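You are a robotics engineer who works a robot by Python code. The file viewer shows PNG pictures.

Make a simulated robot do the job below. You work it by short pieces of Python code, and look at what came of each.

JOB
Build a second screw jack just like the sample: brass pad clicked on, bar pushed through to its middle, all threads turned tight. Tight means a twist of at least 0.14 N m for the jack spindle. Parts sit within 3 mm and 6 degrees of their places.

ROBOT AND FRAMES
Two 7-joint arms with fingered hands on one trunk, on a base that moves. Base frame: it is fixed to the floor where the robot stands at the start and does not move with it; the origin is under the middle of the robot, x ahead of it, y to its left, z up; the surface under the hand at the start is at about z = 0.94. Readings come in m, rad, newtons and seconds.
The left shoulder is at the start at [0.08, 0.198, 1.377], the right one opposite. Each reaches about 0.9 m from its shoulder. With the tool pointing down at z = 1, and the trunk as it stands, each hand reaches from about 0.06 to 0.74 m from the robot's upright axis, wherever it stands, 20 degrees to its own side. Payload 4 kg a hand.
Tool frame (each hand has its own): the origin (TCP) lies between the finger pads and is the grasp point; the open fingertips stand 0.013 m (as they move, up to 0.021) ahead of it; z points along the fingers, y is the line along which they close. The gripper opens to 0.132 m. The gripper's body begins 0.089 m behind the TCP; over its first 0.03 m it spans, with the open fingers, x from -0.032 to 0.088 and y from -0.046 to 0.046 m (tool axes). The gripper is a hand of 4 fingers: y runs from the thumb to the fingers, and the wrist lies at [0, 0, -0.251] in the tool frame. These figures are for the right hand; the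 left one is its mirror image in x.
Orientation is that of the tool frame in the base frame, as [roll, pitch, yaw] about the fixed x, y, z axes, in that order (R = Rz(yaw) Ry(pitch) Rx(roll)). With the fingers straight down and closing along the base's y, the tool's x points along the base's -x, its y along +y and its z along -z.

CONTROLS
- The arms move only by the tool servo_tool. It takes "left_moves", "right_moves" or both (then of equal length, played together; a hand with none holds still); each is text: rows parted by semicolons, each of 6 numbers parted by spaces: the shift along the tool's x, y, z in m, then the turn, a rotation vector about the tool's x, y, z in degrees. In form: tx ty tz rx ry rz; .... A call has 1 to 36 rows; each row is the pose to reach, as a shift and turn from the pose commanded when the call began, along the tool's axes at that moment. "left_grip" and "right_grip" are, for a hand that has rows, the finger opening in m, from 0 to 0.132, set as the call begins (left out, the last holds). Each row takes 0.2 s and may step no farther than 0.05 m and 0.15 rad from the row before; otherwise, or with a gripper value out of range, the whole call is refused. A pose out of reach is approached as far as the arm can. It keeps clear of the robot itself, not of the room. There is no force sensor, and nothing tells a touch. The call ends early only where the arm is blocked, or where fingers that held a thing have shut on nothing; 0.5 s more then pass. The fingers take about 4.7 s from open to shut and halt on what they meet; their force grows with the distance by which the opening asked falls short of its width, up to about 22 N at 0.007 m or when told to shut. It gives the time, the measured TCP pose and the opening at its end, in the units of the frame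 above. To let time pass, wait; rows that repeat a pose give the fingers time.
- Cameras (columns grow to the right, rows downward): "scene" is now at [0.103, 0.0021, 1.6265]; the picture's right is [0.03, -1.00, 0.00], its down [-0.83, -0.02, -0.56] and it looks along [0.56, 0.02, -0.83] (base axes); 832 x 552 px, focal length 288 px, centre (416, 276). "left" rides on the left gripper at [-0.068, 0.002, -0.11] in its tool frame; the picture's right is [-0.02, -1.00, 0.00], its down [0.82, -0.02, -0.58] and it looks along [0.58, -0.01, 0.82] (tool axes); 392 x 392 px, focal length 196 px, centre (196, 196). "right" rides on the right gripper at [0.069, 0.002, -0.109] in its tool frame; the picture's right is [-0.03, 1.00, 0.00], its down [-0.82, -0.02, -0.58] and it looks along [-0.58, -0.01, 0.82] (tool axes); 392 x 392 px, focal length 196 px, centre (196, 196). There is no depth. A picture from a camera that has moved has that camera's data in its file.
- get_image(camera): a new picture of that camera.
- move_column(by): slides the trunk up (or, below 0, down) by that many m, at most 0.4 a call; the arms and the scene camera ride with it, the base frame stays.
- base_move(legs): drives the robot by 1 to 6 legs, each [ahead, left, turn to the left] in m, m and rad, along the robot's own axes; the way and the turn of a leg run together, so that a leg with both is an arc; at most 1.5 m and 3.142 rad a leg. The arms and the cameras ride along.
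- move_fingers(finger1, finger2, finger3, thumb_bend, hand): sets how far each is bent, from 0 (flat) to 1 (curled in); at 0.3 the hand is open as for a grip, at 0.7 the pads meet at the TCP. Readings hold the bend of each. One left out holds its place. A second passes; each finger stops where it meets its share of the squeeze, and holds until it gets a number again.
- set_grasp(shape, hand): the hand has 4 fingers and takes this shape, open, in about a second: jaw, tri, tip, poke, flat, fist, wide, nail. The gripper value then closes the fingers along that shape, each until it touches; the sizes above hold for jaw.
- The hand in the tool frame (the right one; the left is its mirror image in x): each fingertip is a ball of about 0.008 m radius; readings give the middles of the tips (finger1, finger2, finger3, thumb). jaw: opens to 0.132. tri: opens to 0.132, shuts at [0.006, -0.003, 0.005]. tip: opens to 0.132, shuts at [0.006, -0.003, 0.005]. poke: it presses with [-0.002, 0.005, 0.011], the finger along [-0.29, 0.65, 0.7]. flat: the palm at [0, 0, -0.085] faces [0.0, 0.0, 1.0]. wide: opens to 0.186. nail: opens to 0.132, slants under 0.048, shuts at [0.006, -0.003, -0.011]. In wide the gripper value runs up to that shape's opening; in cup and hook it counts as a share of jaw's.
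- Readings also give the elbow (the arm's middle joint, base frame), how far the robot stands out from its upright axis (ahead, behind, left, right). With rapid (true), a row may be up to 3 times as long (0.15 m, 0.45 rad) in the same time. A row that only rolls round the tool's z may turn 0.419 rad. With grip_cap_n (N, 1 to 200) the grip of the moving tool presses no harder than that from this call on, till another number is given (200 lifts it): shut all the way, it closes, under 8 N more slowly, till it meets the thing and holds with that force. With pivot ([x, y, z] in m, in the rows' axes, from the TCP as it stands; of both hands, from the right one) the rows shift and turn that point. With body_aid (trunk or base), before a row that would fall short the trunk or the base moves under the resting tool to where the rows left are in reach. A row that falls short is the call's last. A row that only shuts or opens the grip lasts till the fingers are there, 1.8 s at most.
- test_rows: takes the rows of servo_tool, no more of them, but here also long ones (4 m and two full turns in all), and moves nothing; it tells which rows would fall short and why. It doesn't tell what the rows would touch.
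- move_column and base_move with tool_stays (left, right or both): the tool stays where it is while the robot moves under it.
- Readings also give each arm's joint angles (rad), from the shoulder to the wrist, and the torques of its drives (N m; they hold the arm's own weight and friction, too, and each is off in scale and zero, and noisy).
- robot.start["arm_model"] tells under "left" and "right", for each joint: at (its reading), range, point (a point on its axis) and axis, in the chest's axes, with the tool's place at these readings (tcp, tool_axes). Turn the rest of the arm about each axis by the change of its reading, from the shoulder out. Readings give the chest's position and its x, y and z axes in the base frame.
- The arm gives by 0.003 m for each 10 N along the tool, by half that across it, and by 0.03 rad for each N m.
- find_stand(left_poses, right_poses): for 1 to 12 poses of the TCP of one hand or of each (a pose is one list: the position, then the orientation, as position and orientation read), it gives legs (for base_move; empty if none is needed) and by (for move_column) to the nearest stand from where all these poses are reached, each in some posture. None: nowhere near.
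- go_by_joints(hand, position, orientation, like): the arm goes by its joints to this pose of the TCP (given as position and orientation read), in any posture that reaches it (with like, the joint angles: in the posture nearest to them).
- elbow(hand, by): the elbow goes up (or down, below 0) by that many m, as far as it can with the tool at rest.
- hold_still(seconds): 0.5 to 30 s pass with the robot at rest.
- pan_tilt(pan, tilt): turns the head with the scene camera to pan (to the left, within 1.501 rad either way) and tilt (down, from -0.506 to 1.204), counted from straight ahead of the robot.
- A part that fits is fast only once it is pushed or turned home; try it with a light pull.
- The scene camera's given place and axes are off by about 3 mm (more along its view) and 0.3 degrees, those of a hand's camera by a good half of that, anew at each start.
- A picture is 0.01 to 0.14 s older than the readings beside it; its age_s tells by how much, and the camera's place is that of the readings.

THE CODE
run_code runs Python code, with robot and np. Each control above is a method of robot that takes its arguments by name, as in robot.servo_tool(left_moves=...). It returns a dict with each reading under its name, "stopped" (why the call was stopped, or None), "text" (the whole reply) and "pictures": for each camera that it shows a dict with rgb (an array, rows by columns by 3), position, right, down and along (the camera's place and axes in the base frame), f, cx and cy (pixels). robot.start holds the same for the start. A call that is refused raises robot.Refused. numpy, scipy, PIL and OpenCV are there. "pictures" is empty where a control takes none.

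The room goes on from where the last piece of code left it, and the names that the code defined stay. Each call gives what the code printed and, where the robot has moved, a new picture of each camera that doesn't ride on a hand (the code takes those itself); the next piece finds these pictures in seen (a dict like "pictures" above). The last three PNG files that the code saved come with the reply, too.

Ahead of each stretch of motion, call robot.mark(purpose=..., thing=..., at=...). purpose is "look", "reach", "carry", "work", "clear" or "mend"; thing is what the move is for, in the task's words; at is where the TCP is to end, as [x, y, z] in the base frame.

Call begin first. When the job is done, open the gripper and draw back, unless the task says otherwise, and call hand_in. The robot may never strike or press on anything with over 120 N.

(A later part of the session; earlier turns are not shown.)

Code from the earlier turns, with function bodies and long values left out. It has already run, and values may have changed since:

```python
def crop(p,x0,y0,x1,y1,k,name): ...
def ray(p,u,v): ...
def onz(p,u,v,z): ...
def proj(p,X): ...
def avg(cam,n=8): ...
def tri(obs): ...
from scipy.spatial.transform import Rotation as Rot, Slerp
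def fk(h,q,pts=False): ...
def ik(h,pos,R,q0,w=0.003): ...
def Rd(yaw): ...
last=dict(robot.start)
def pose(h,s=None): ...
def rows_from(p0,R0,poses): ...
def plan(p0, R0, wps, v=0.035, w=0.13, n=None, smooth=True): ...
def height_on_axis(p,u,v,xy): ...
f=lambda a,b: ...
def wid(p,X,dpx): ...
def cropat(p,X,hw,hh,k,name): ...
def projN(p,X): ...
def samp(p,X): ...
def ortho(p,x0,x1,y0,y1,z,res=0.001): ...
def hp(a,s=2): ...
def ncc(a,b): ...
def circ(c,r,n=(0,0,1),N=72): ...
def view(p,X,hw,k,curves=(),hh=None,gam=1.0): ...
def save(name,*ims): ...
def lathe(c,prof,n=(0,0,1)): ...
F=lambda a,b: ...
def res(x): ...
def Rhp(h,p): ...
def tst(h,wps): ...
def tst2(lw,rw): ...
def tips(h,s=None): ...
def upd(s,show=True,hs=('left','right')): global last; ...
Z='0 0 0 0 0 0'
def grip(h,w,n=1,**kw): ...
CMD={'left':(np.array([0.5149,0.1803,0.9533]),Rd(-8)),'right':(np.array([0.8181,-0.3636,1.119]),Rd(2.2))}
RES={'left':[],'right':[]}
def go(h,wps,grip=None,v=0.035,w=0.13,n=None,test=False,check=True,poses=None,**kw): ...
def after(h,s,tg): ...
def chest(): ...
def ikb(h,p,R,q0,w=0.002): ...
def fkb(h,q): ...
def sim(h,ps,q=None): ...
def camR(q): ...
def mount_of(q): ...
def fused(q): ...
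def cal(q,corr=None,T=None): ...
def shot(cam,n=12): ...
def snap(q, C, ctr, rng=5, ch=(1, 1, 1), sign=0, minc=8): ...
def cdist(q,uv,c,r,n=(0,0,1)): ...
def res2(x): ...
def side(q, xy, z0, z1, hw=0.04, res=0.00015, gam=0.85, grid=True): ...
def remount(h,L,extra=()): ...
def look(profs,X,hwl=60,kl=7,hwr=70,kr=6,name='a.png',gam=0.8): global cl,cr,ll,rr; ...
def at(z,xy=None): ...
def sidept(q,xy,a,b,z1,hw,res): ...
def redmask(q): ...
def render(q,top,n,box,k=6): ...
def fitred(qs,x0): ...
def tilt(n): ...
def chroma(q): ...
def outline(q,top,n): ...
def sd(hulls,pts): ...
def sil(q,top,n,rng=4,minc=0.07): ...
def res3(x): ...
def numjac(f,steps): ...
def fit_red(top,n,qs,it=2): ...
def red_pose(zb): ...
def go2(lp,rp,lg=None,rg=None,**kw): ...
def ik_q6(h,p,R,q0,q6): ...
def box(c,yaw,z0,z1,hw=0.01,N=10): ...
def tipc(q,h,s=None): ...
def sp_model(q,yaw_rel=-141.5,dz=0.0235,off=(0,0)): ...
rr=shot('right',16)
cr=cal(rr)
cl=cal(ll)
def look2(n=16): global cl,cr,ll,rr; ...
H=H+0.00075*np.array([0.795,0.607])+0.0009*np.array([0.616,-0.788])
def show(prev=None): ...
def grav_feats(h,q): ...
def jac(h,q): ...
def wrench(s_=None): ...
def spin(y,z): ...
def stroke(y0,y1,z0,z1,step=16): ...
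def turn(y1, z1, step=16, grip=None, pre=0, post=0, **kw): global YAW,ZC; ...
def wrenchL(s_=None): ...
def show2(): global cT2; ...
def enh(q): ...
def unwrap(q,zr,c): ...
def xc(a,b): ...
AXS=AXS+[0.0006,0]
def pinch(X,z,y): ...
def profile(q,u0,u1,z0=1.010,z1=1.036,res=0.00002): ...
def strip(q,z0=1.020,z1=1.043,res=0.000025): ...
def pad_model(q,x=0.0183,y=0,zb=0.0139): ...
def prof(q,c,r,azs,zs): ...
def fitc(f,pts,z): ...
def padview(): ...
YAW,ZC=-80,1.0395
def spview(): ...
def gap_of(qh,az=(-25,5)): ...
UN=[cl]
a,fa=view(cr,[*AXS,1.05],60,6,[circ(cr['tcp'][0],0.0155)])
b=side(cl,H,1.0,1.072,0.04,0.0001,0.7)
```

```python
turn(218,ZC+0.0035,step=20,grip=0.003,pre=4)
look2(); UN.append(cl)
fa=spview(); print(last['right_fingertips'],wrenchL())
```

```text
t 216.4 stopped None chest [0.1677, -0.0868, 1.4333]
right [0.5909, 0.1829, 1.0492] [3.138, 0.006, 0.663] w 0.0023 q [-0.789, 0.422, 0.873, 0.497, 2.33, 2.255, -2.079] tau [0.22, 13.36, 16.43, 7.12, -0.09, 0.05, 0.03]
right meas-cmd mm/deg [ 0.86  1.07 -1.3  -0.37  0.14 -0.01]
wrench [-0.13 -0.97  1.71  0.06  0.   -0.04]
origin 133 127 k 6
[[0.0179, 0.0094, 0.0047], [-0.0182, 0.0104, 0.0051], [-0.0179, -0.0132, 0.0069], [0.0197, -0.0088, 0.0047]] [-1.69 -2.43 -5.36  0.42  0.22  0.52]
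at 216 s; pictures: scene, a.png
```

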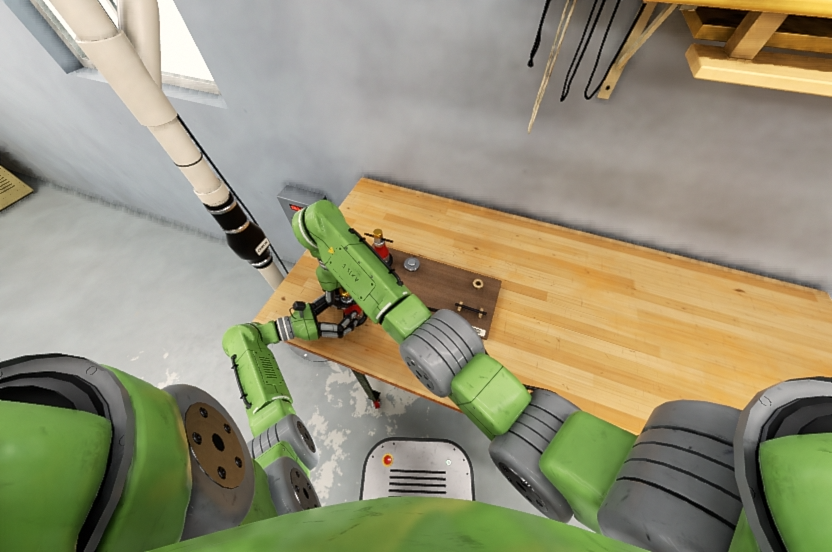

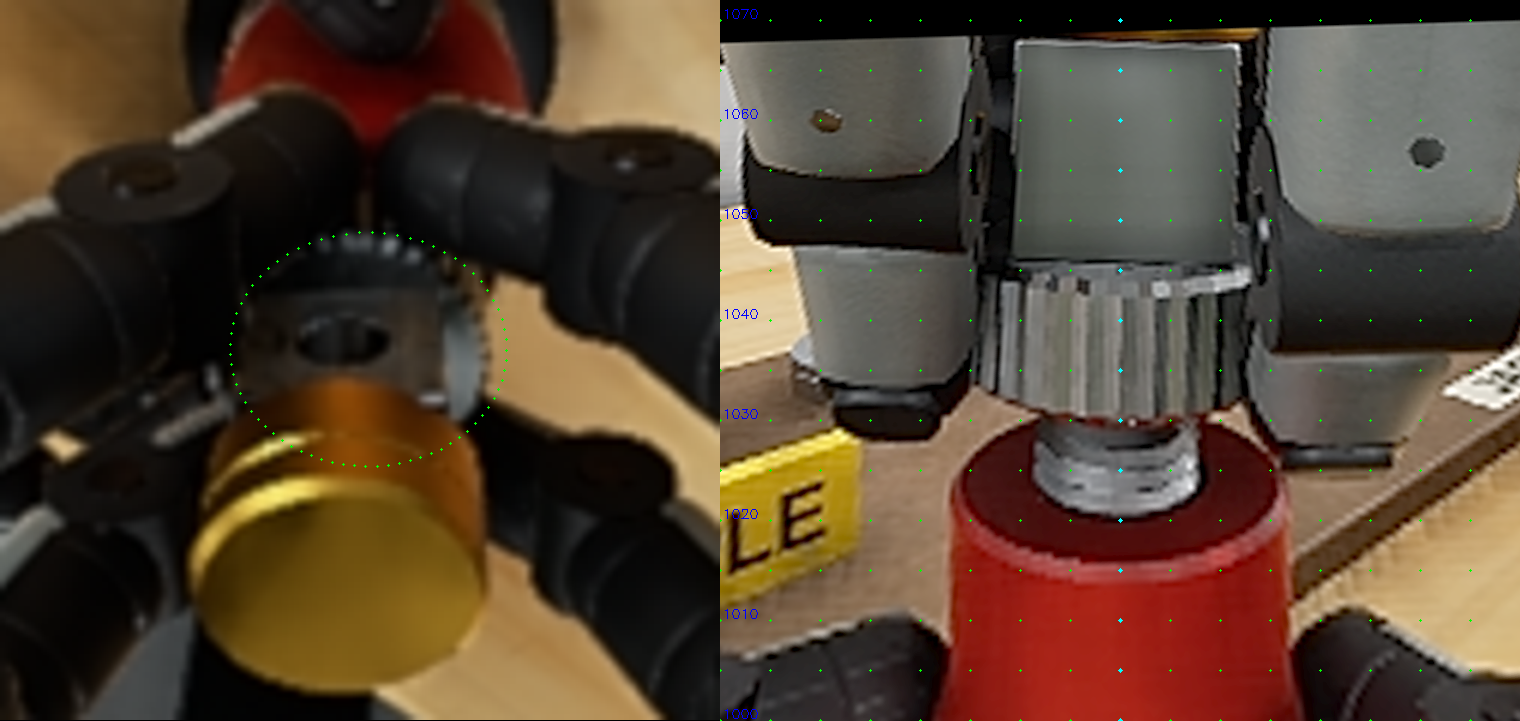

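```python
go('right',[spin(218,ZC+0.005)],n=2); ZC+=0.005
w_=wrench(); print(w_,wrenchL())
if w_[2]<4:
    go('right',[spin(218,ZC+0.009)],n=2); ZC+=0.009
look2(30); UN.append(cl)
fa=spview(); print(last['right_fingertips'],wrench())
```

```text
t 217.3 stopped None chest [0.1677, -0.0869, 1.4333]
right [0.5925, 0.1822, 1.0542] [3.139, 0.005, 0.662] w 0.0023 q [-0.789, 0.422, 0.885, 0.494, 2.32, 2.271, -2.084] tau [-0.52, 14.51, 16.06, 6.63, -0.02, -0.02, 0.01]
right meas-cmd mm/deg [ 2.46  0.37 -1.3  -0.29  0.13 -0.07]
[-0.12  0.34  1.21 -0.04 -0.03 -0.02] [-1.4  -0.86 -6.55  0.14  0.06  0.3 ]
t 218.2 stopped None chest [0.1677, -0.0869, 1.4333]
right [0.5903, 0.1815, 1.0635] [3.14, 0.005, 0.656] w 0.0023 q [-0.789, 0.426, 0.909, 0.483, 2.302, 2.297, -2.101] tau [-0.16, 14.17, 16.09, 6.72, -0.07, -0.05, -0.01]
right meas-cmd mm/deg [ 0.26 -0.33 -1.   -0.25  0.17 -0.41]
origin 133 116 k 6
[[0.0179, 0.0094, 0.0047], [-0.0182, 0.0104, 0.0051], [-0.0179, -0.0132, 0.0069], [0.0197, -0.0088, 0.0047]] [ 0.1  -0.1   1.19 -0.01 -0.01 -0.  ]
at 218 s; pictures: scene, a.png
```

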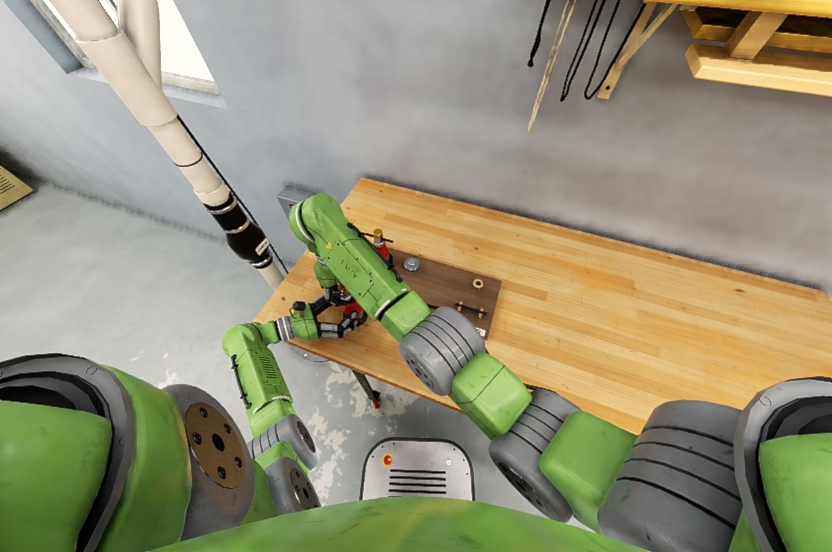

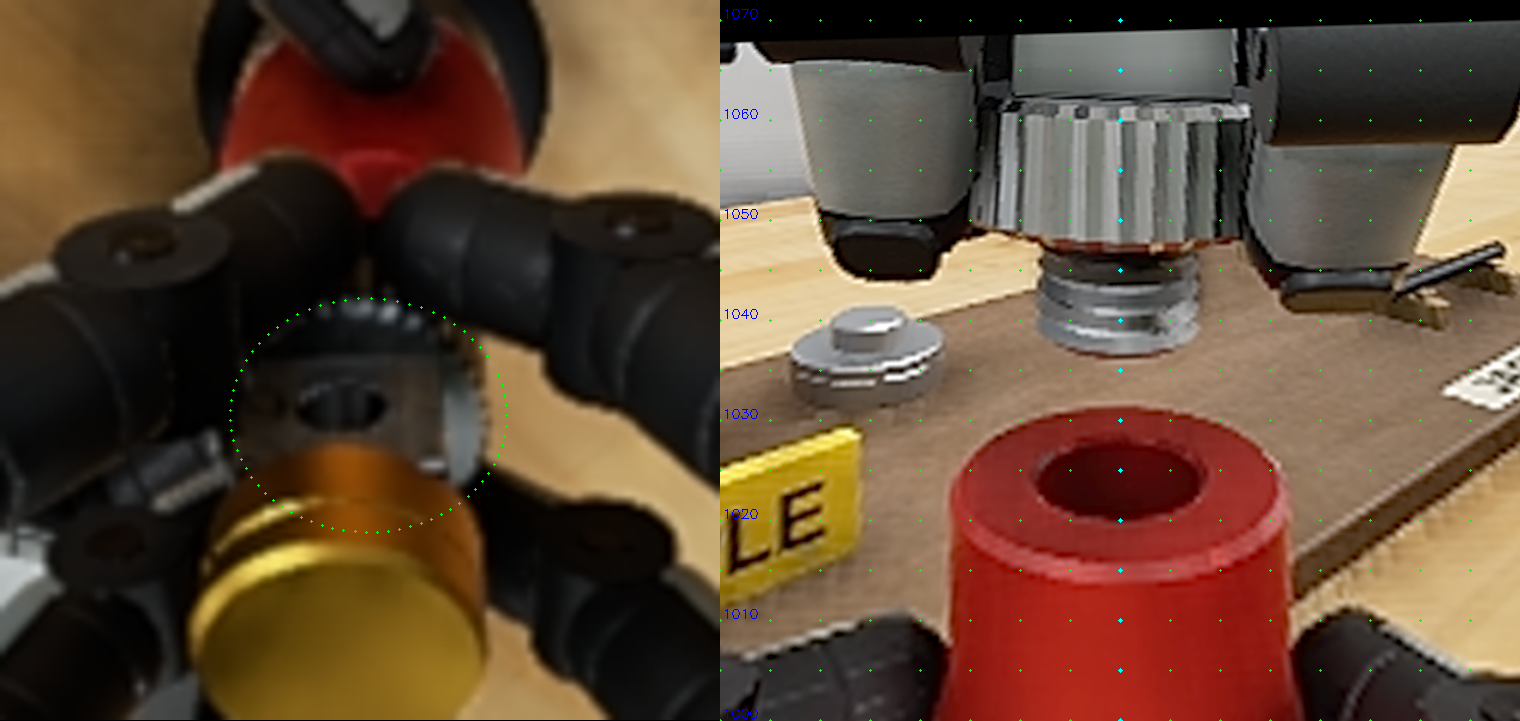

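```python
p,R=cr['tcp']
Hc=np.array([0.5903,0.1820])
cur=lathe([*Hc,0.9398],[(0.034,0.004),(0.024,0.055),(0.0165,0.0857)])
sp0=p+R@np.array([0,-0.0017,0])
cur2=lathe(sp0,[(0.0157,-0.0015),(0.013,0.0195),(0.013,0.032)])
a,fa=view(cr,p,72,8,cur+cur2,hh=72,gam=0.6)
b,fb=view(cl,[*H,1.035],48,8,lathe([*H,0.9398],[(0.0085,0.0857),(0.016,0.0857)]),hh=72,gam=0.7)
save('a.png',a,b); print(p,CMD['right'][0])
```

```text
origin 122 114 k 8
origin 147 28 k 8
[0.59059995 0.18158137 1.06379073] [0.59004    0.18183421 1.0645    ]
at 218 s; pictures: a.png
```

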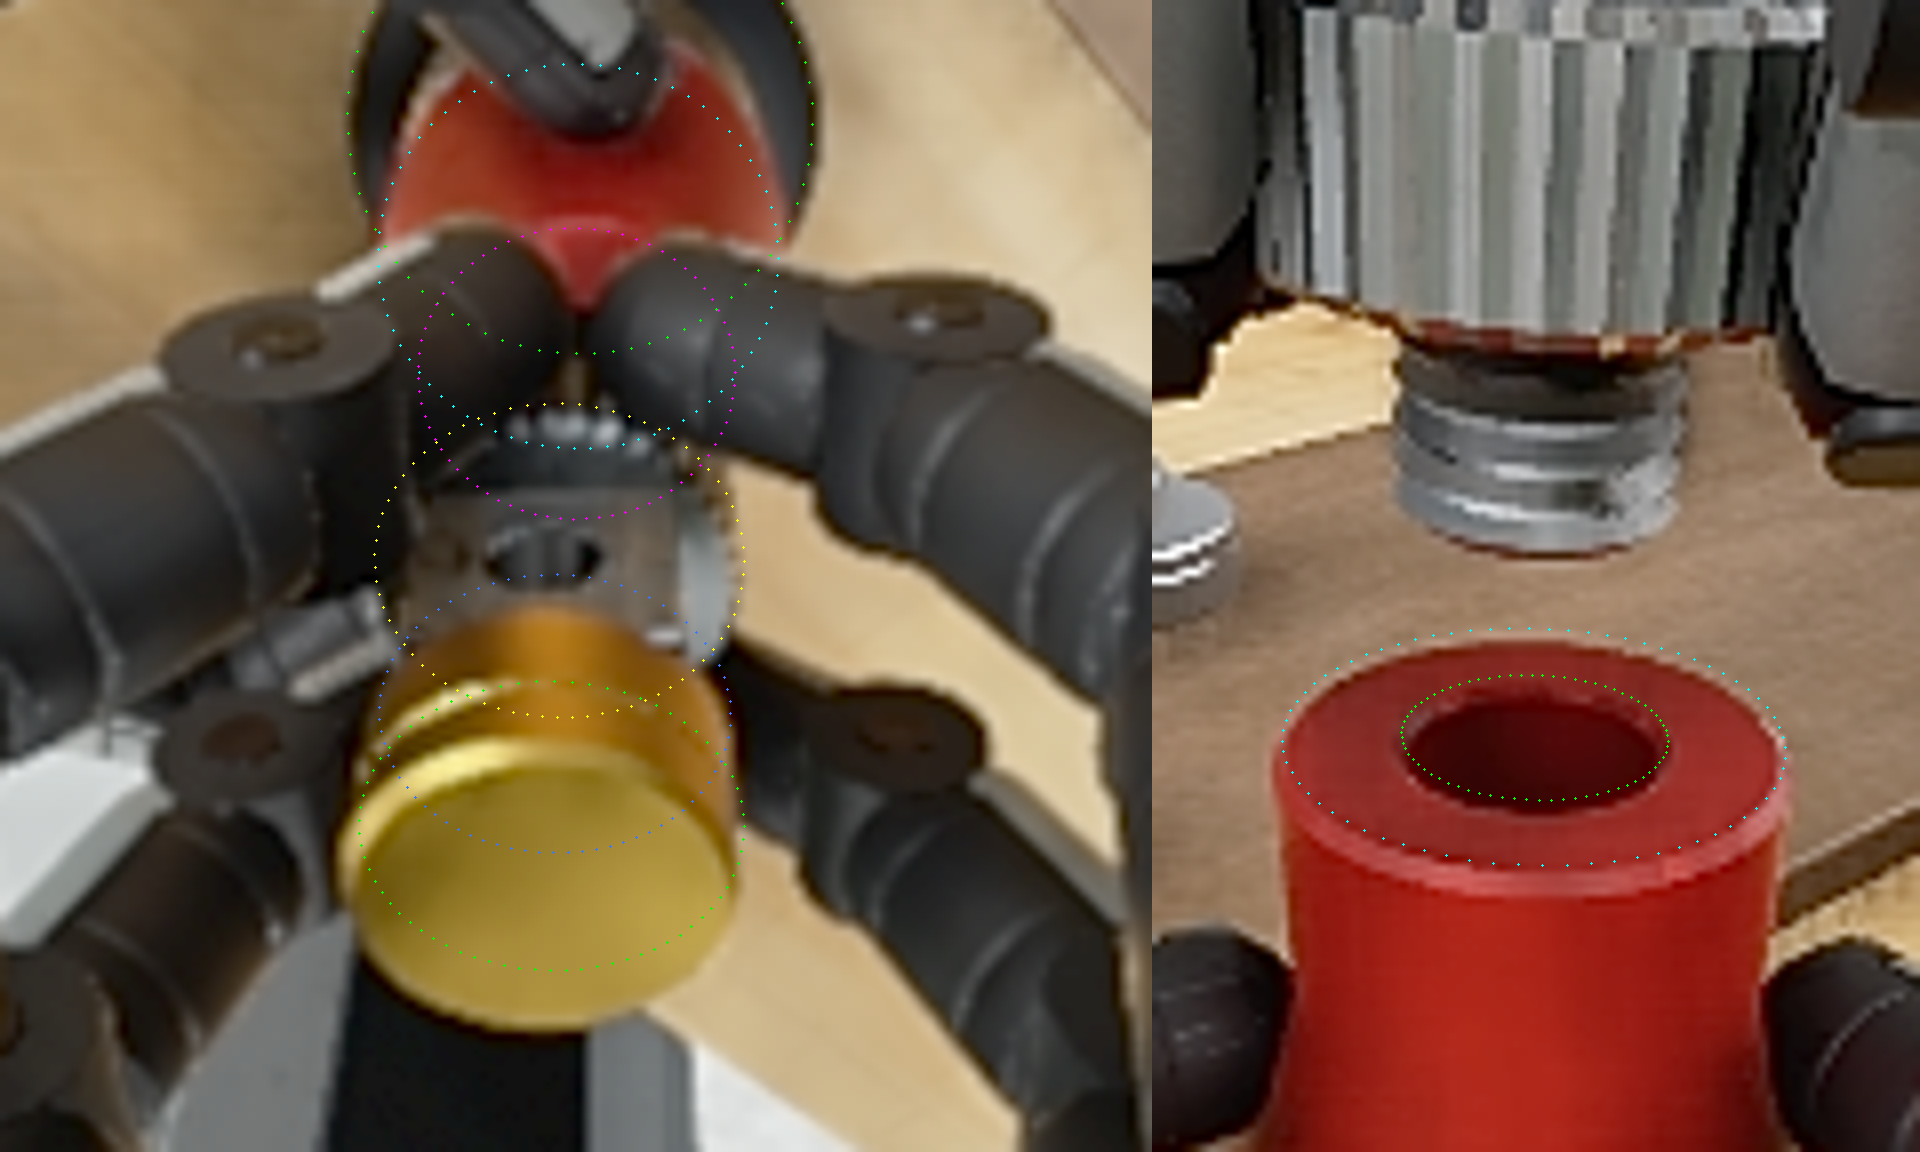

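```python
TT=np.array([0.0001,-0.0024,0.0242])
p0,R0=CMD['right']
BB=p0+R0@TT+0.0023*R0[:,1]
ax_=np.array([-np.sin(np.radians(1.4)),-0.005,-1.]);ax_/=np.linalg.norm(ax_)
RT=Rot.align_vectors([[0,0,-1.]],[ax_])[0].as_matrix()
def tipp(y,z,B=None):
    B=BB if B is None else B
    R=Rd(y)@RT; return (at(z,B)-R@TT,R)
print(BB,tipp(218,1.026)[0],tipp(218,1.026)[1]@ax_)
robot.mark(purpose='mend',thing='jack spindle',at=tipp(218,1.024)[0].tolist())
go('right',[tipp(218,1.031),tipp(218,1.0262)],n=4)
look2(30); UN.append(cl)
def inview():
    p,R=cr['tcp']
    a,fa=view(cr,p,60,6,cur,hh=72,gam=0.6)
    b,fb=view(cl,[*H,1.030],48,9,gam=0.7)
    save('a.png',a,b); print(wrench(),last['right_fingertips'])
inview()
```

```text
[0.59005724 0.18197457 1.0403    ] [0.59199616 0.18029031 1.05018292] [-2.67488333e-18 -3.10752017e-18  1.00000000e+00]
t 219.5 stopped None chest [0.1677, -0.0869, 1.4333]
right [0.593, 0.1791, 1.0487] [-3.14, 0.022, 0.66] w 0.0023 q [-0.78, 0.438, 0.864, 0.483, 2.332, 2.267, -2.087] tau [-0.46, 13.37, 16.61, 6.92, -0.03, 0.01, 0.02]
right meas-cmd mm/deg [ 1.   -1.19 -1.68 -0.07 -0.23 -0.18]
origin 134 114 k 6
origin 147 62 k 9
[-0.3  -0.1   1.16  0.01 -0.07 -0.03] [[0.0179, 0.0094, 0.0047], [-0.0182, 0.0104, 0.0051], [-0.0179, -0.0132, 0.0069], [0.0197, -0.0088, 0.0047]]
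at 219 s; pictures: scene, a.png
```

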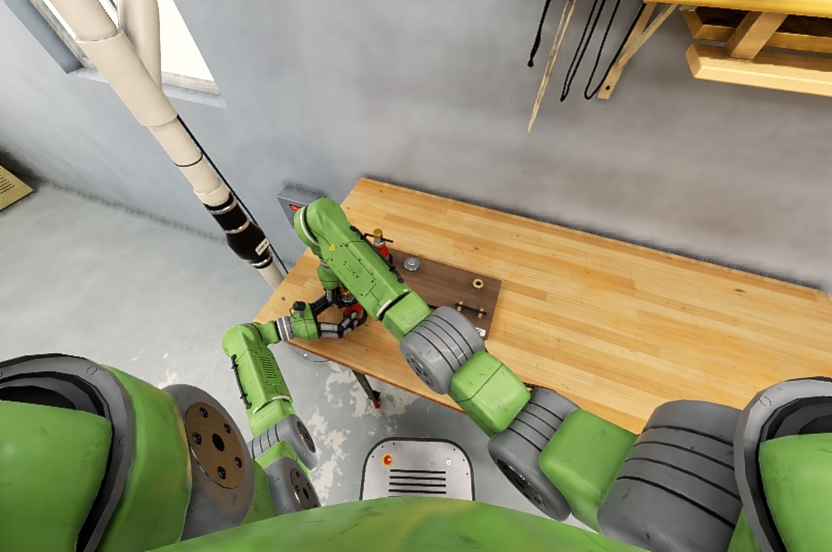

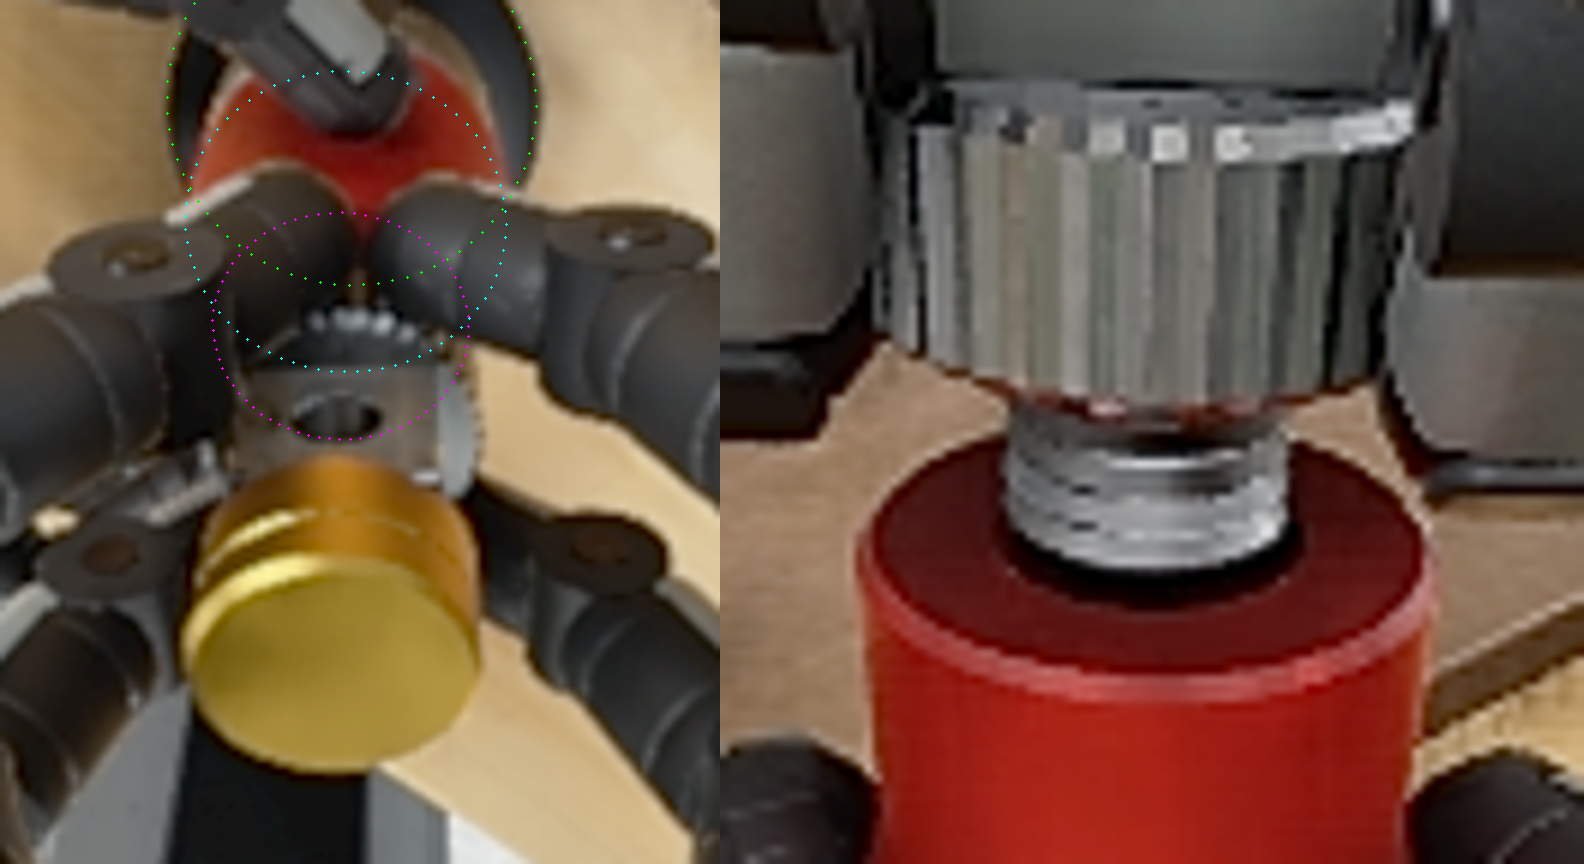

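```python
BB=BB-0.0002*Rd(218)[:,1]-0.0002*Rd(218)[:,0]
go('right',[tipp(218,1.0218)],n=3)
look2(30); UN.append(cl)
inview()
save('b.png',*[side(x,H,1.005,1.072,0.028,0.0001,0.6) for x in (UN[-5],UN[-2],UN[-1])])
```

```text
t 220.6 stopped None chest [0.1674, -0.0872, 1.4333]
right [0.5934, 0.18, 1.0464] [-3.138, 0.023, 0.66] w 0.0021 q [-0.78, 0.445, 0.852, 0.482, 2.337, 2.258, -2.084] tau [-0.49, 12.44, 14.95, 6.16, -0.05, -0.07, -0.02]
right meas-cmd mm/deg [ 1.68 -0.32  0.42 -0.01 -0.11 -0.19]
origin 134 114 k 6
origin 147 62 k 9
[-0.03  0.19 -1.58 -0.01 -0.06  0.01] [[0.0179, 0.0094, 0.0047], [-0.0182, 0.0104, 0.0051], [-0.0179, -0.0132, 0.0069], [0.0197, -0.0088, 0.0047]]
at 221 s; pictures: scene, a.png, b.png
```

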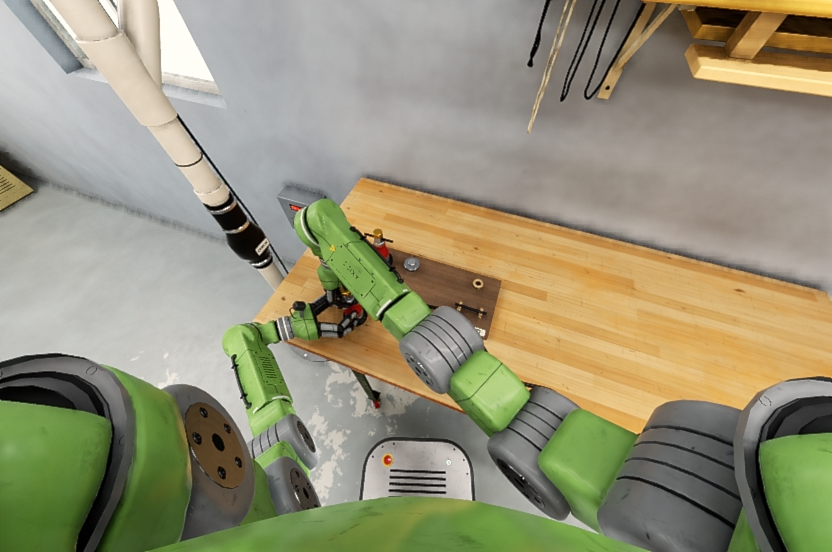

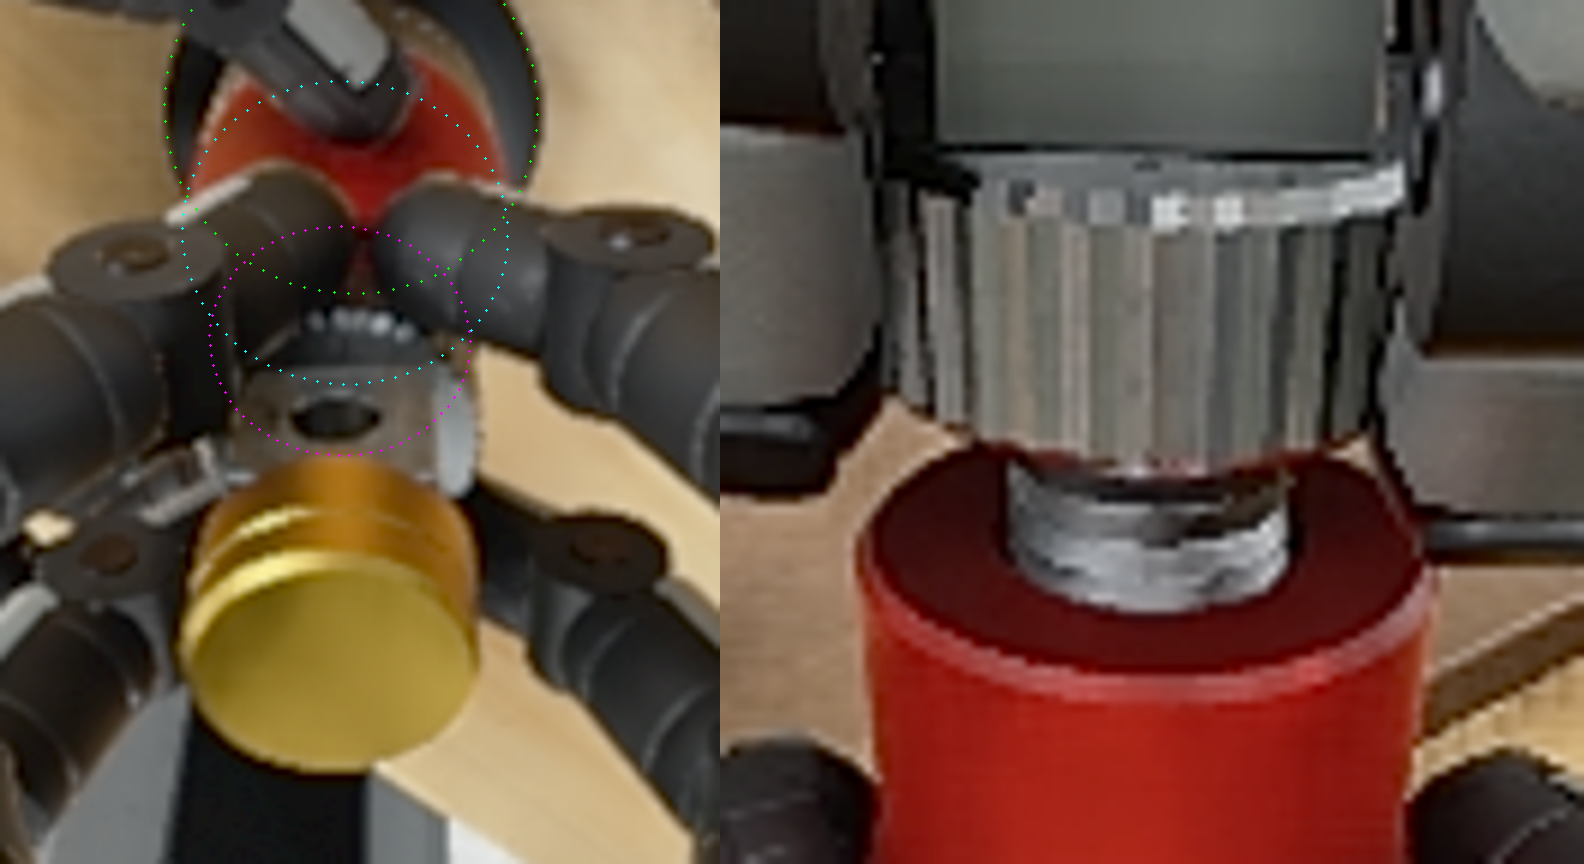

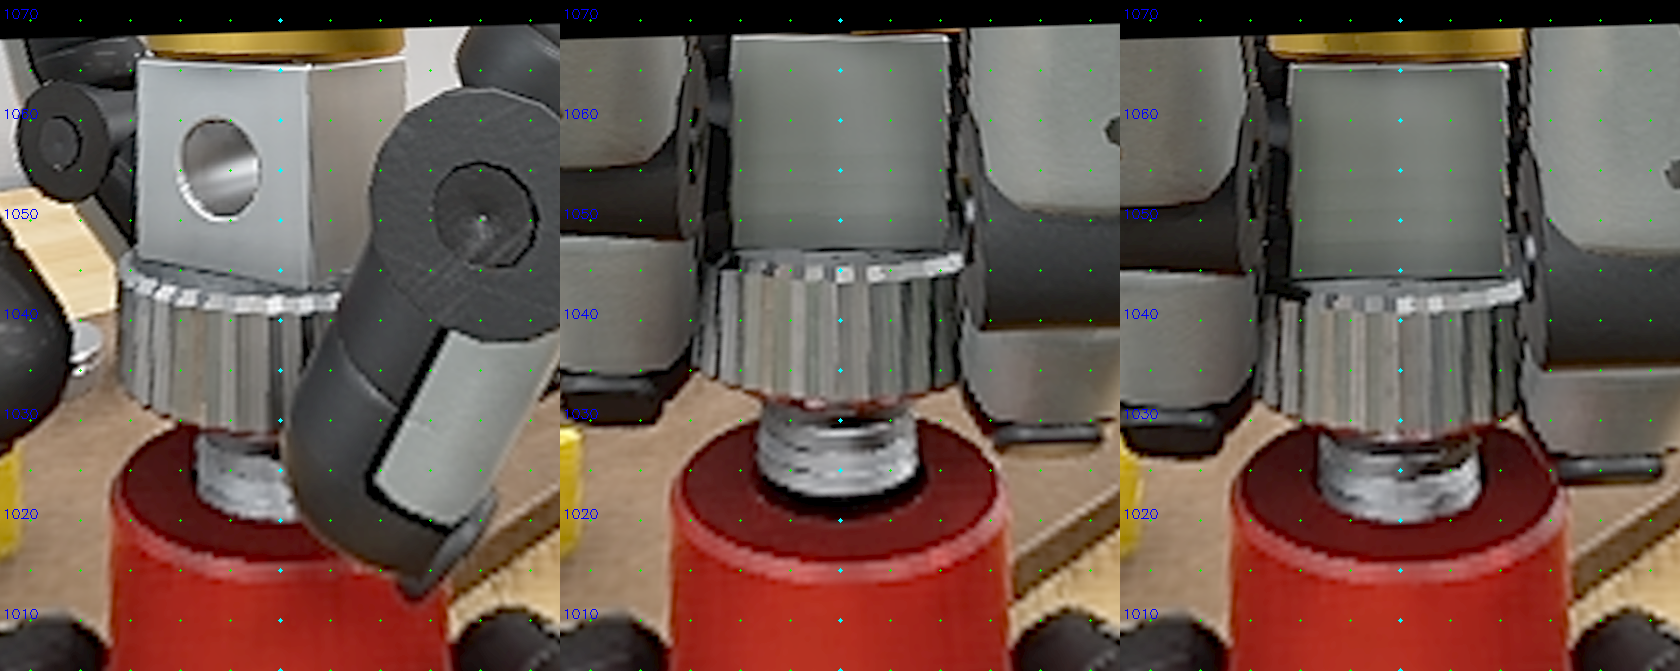

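```python
def arc(y0,y1,z0,z1,step=8.3):
    return [tipp(y,z) for y,z in stroke(y0,y1,z0,z1,step)]
go('right',None,poses=arc(218,256,1.0218,1.020))
look2(30); UN.append(cl)
inview()
save('b.png',*[side(x,H,1.005,1.072,0.028,0.0001,0.6) for x in (UN[-6],UN[-2],UN[-1])])
```

```text
t 222.3 stopped None chest [0.1675, -0.0871, 1.4333]
right [0.593, 0.1818, 1.0444] [-3.135, 0.029, 1.322] w 0.0028 q [-0.787, 0.464, 0.908, 0.356, 2.368, 2.189, -2.697] tau [-1.06, 12.49, 14.36, 6.33, 0.14, 0.06, -0.18]
right meas-cmd mm/deg [ 0.66 -0.08  0.22 -0.23  0.15 -0.26]
origin 134 114 k 6
origin 147 62 k 9
[-0.88  0.18 -1.45 -0.02 -0.07  0.17] [[0.0181, 0.0101, 0.0049], [-0.0182, 0.0104, 0.0051], [-0.0179, -0.0166, 0.0068], [0.0207, -0.0044, 0.0027]]
at 222 s; pictures: scene, a.png, b.png
```

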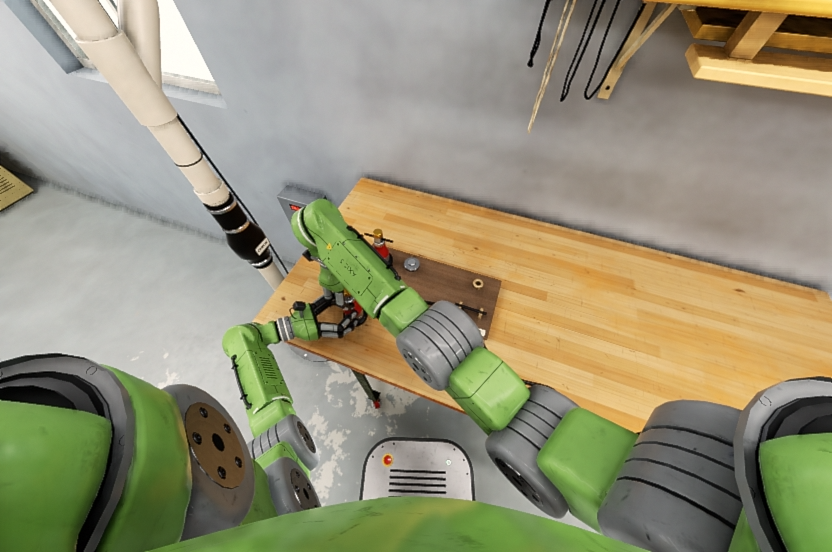

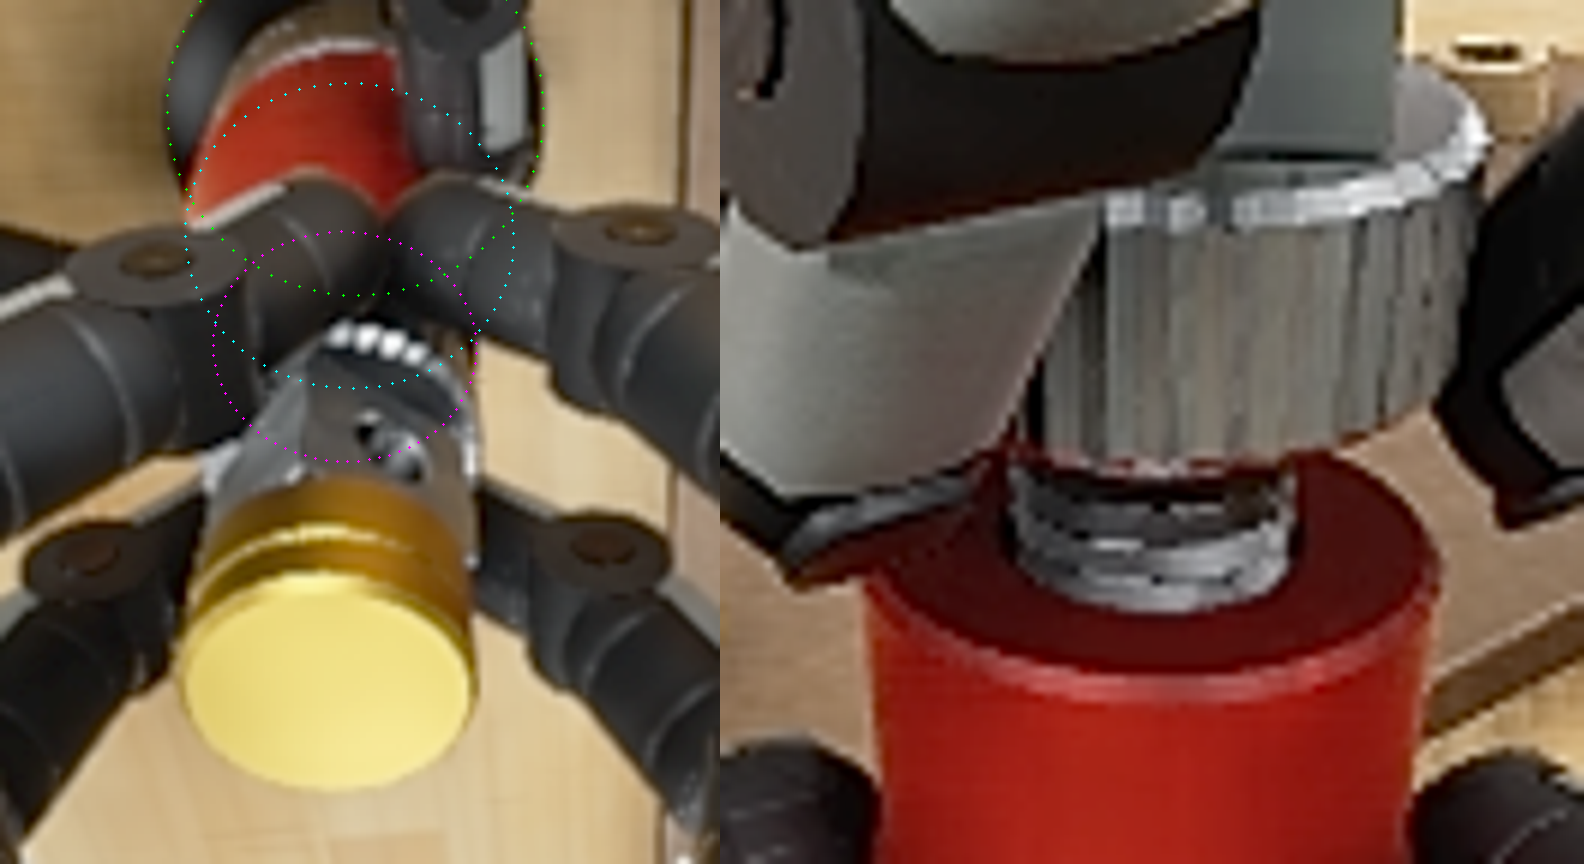

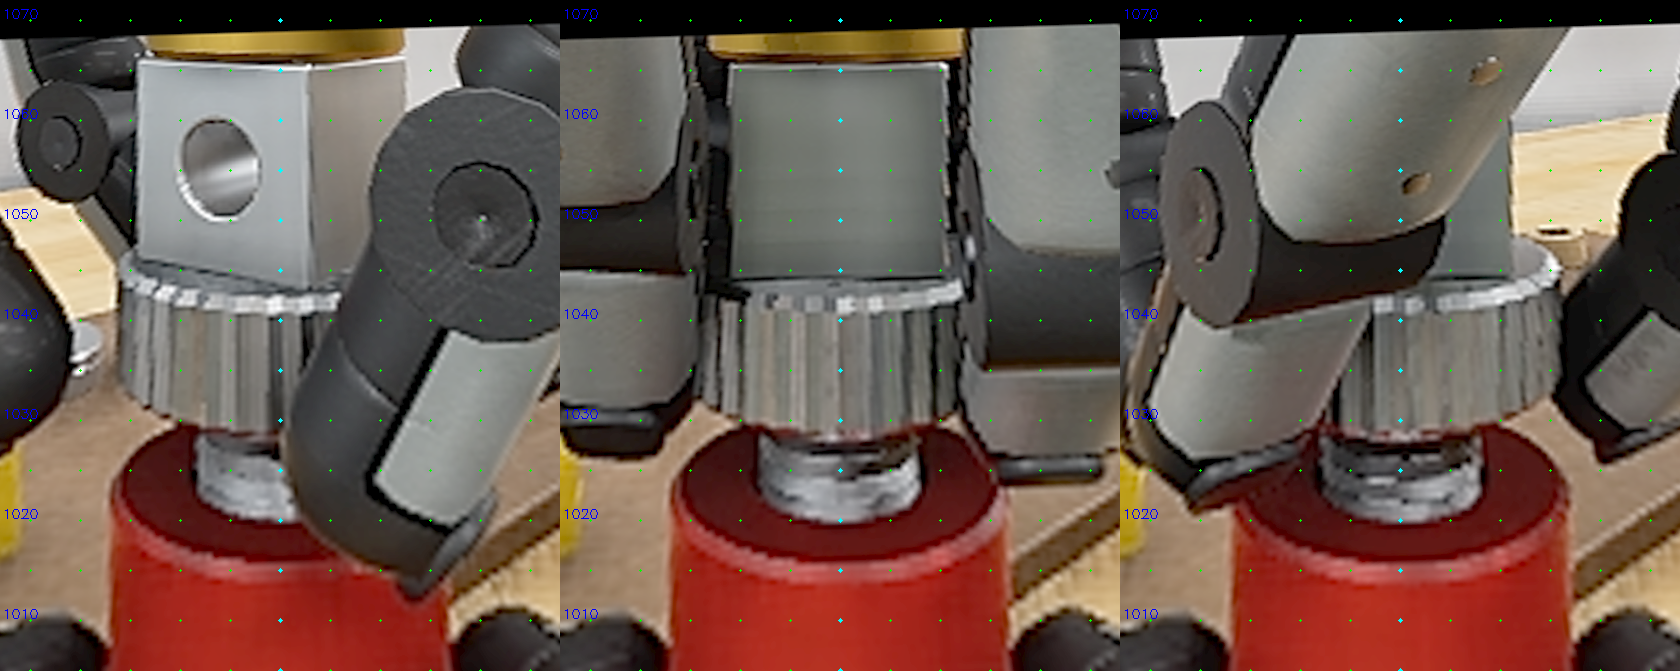

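```python
def blend(y,z,f):
    R=Rd(y)@Rot.from_rotvec(Rot.from_matrix(RT).as_rotvec()*f).as_matrix()
    c=np.array([-0.0004,-0.0020,0.0])   # collar in the tool frame
    return (at(z,BB)-R@c,R)
z0=CMD['right'][0][2]
ys=[252,244.5,236.5,228.5]; ps=[blend(y,z0+0.0002*(i+1),1-(i+1)/4) for i,y in enumerate(ys)]
yy=np.r_[np.linspace(228.5,-71,18)[1:],-80]
ps+=[blend(y,z0+0.0008-0.0017*(228.5-y)/308.5,0) for y in yy]
print(np.round(ps[0][0]-CMD['right'][0],4))
robot.mark(purpose='work',thing='jack spindle',at=at(1.037,AXS).tolist())
go('right',None,poses=ps)
YAW,ZC=-80,ps[-1][0][2]
print(wrench(),last['right_fingertips'])
look2(); UN.append(cl); fa=spview()
```

```text
[-0.0005 -0.0001  0.0002]
Traceback (most recent call last):
  File "code110", line 11, in <module>
    go('right',None,poses=ps)
    ~~^^^^^^^^^^^^^^^^^^^^^^^
  File "code20", line 10, in go
    if 'fall short' in r['text']: raise RuntimeError(r['text'])
                                  ^^^^^^^^^^^^^^^^^^^^^^^^^^^^^
RuntimeError: right hand would fall short: row 13, 14, 15, 16, 17, 18, 19, 20, 21, 22 (row 13: joint 4, 7 at its end (1 is at the shoulder); short by 0.001 m and 2.618 rad; another posture of the arm reaches the last pose; with body_aid the robot looks for a place from which the rows are in reach)
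right fingertips at the last pose, as now bent (base frame): [[0.6, 0.202, 1.038], [0.606, 0.167, 1.037], [0.58, 0.162, 1.036], [0.585, 0.202, 1.04]]
at 222 s; pictures: scene
```

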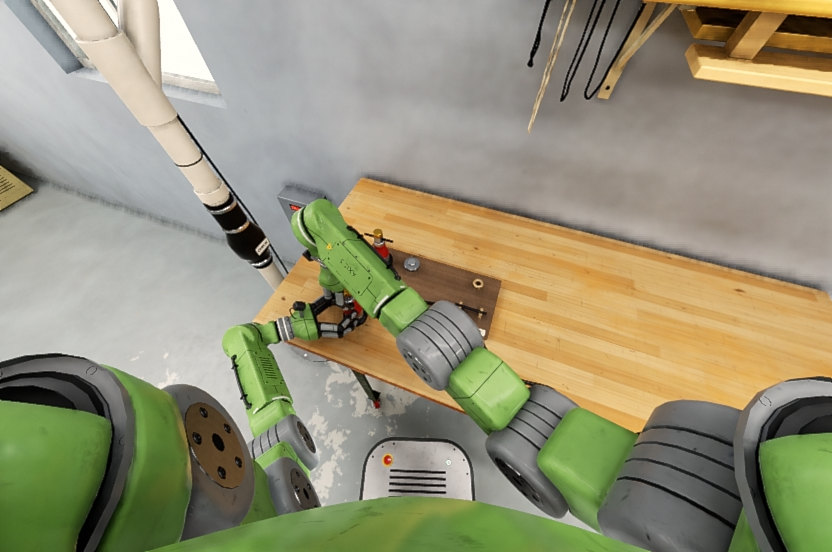

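```python
go('right',None,poses=ps[:4])
YAW,ZC=228.5,ps[3][0][2]
AXS0=AXS.copy(); AXS=BB[:2].copy(); OFF=np.array([0.0004,0.0020,0])
turn(-80,ZC-0.0017,step=18)
print(last['right_fingertips'])
look2(); UN.append(cl); fa=spview()
```

```text
t 223.6 stopped None chest [0.1674, -0.0872, 1.4333]
right [0.5928, 0.1812, 1.0447] [3.14, 0.003, 0.845] w 0.003 q [-0.784, 0.422, 0.88, 0.475, 2.351, 2.225, -2.244] tau [-0.18, 12.3, 13.88, 5.34, 0.01, 0.15, 0.03]
right meas-cmd mm/deg [ 1.26  0.22 -0.28 -0.19  0.05 -0.08]
t 227.9 stopped None chest [0.1675, -0.0873, 1.4333]
right [0.5918, 0.1831, 1.0434] [-3.137, 0.004, 1.746] w 0.0031 q [-0.787, 0.691, 0.106, 1.166, 2.091, 2.585, 2.883] tau [-0.89, 13.52, 13.82, 6.21, 0.26, 0.13, 0.01]
right meas-cmd mm/deg [ 0.12  0.35  0.12 -0.27  0.22  0.04]
wrench [-0.43  1.46 -1.23  0.01 -0.03 -0.02]
[[0.0178, 0.0095, 0.005], [-0.0175, 0.0118, 0.0055], [-0.0181, -0.0128, 0.0076], [0.0205, -0.0068, 0.0049]]
origin 130 132 k 6
at 228 s; pictures: scene, a.png
```

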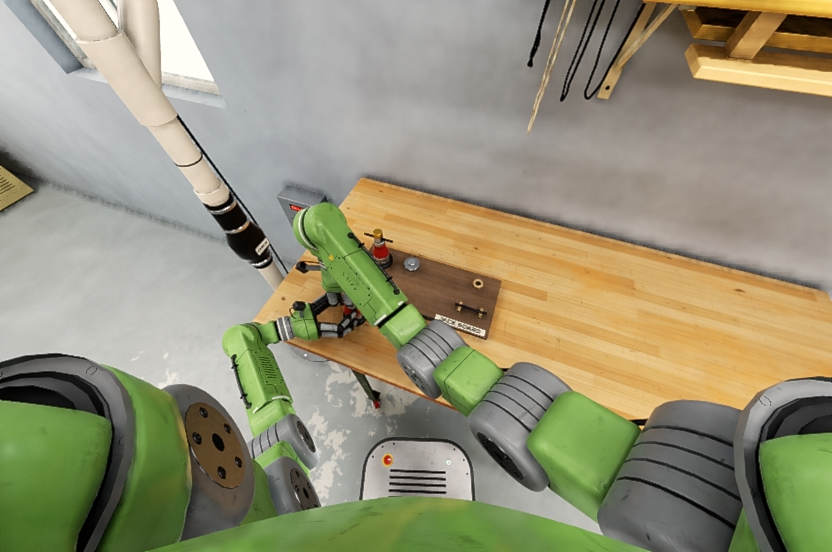

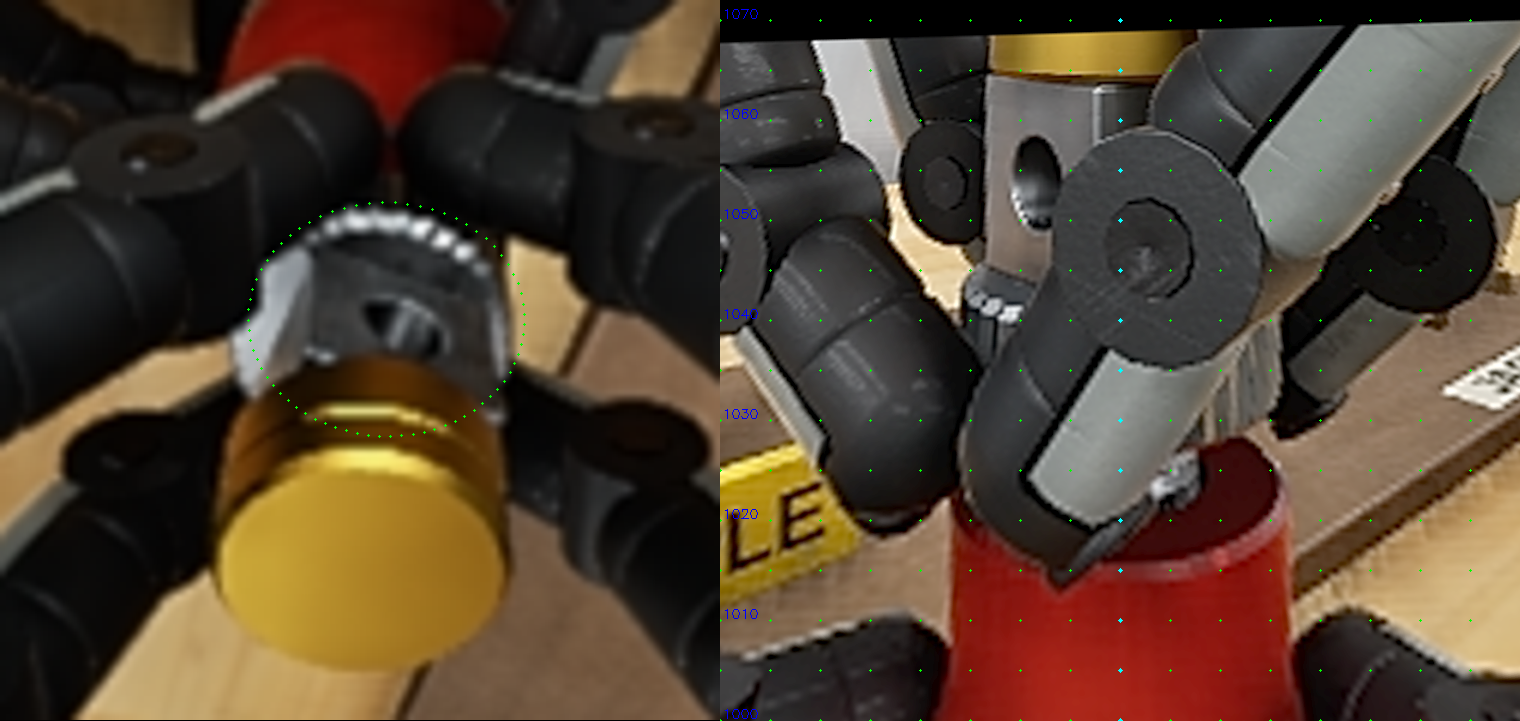

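```python
def turn_open(y1,z1):
    # open in place, then swing back with the hand centred again
    global YAW,ZC
    p0,R0=CMD['right']; rows=[Z]*3
    for y,z in stroke(YAW,y1,ZC,z1,22):
        d=R0.T@(spin(y,z)[0]-p0); rows.append('%.5f %.5f %.5f 0 0 %.2f'%(*d,YAW-y))
    s=upd(robot.servo_tool(right_moves='; '.join(rows),right_grip=0.024),hs=('right',)); after('right',s,spin(y1,z1))
    assert not s['stopped']; YAW,ZC=y1,z1
AXS=np.array([0.5896,0.1820]); OFF=np.array([0,0.0002,0])
IN=[]
turn_open(258,1.0450)
for i in range(3):
    if i: turn_open(258,ZC+0.0003)
    look2(); IN.append(cl)
    turn(-80,ZC-0.0022,step=18,grip=0.003,pre=4)
    if abs(last['right_joint torques'][6])>0.28: break
look2(); IN.append(cl)
save('a.png',*[side(x,H,1.005,1.072,0.02,0.0001,0.6) for x in IN+[UN[0]]])
```

```text
Traceback (most recent call last):
  File "code112", line 11, in <module>
    turn_open(258,1.0450)
    ~~~~~~~~~^^^^^^^^^^^^
  File "code112", line 7, in turn_open
    s=upd(robot.servo_tool(right_moves='; '.join(rows),right_grip=0.024),hs=('right',)); after('right',s,spin(y1,z1))
          ~~~~~~~~~~~~~~~~^^^^^^^^^^^^^^^^^^^^^^^^^^^^^^^^^^^^^^^^^^^^^^
Refused: row 4 steps farther than a row can; nothing moved
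at 228 s; pictures: scene
```

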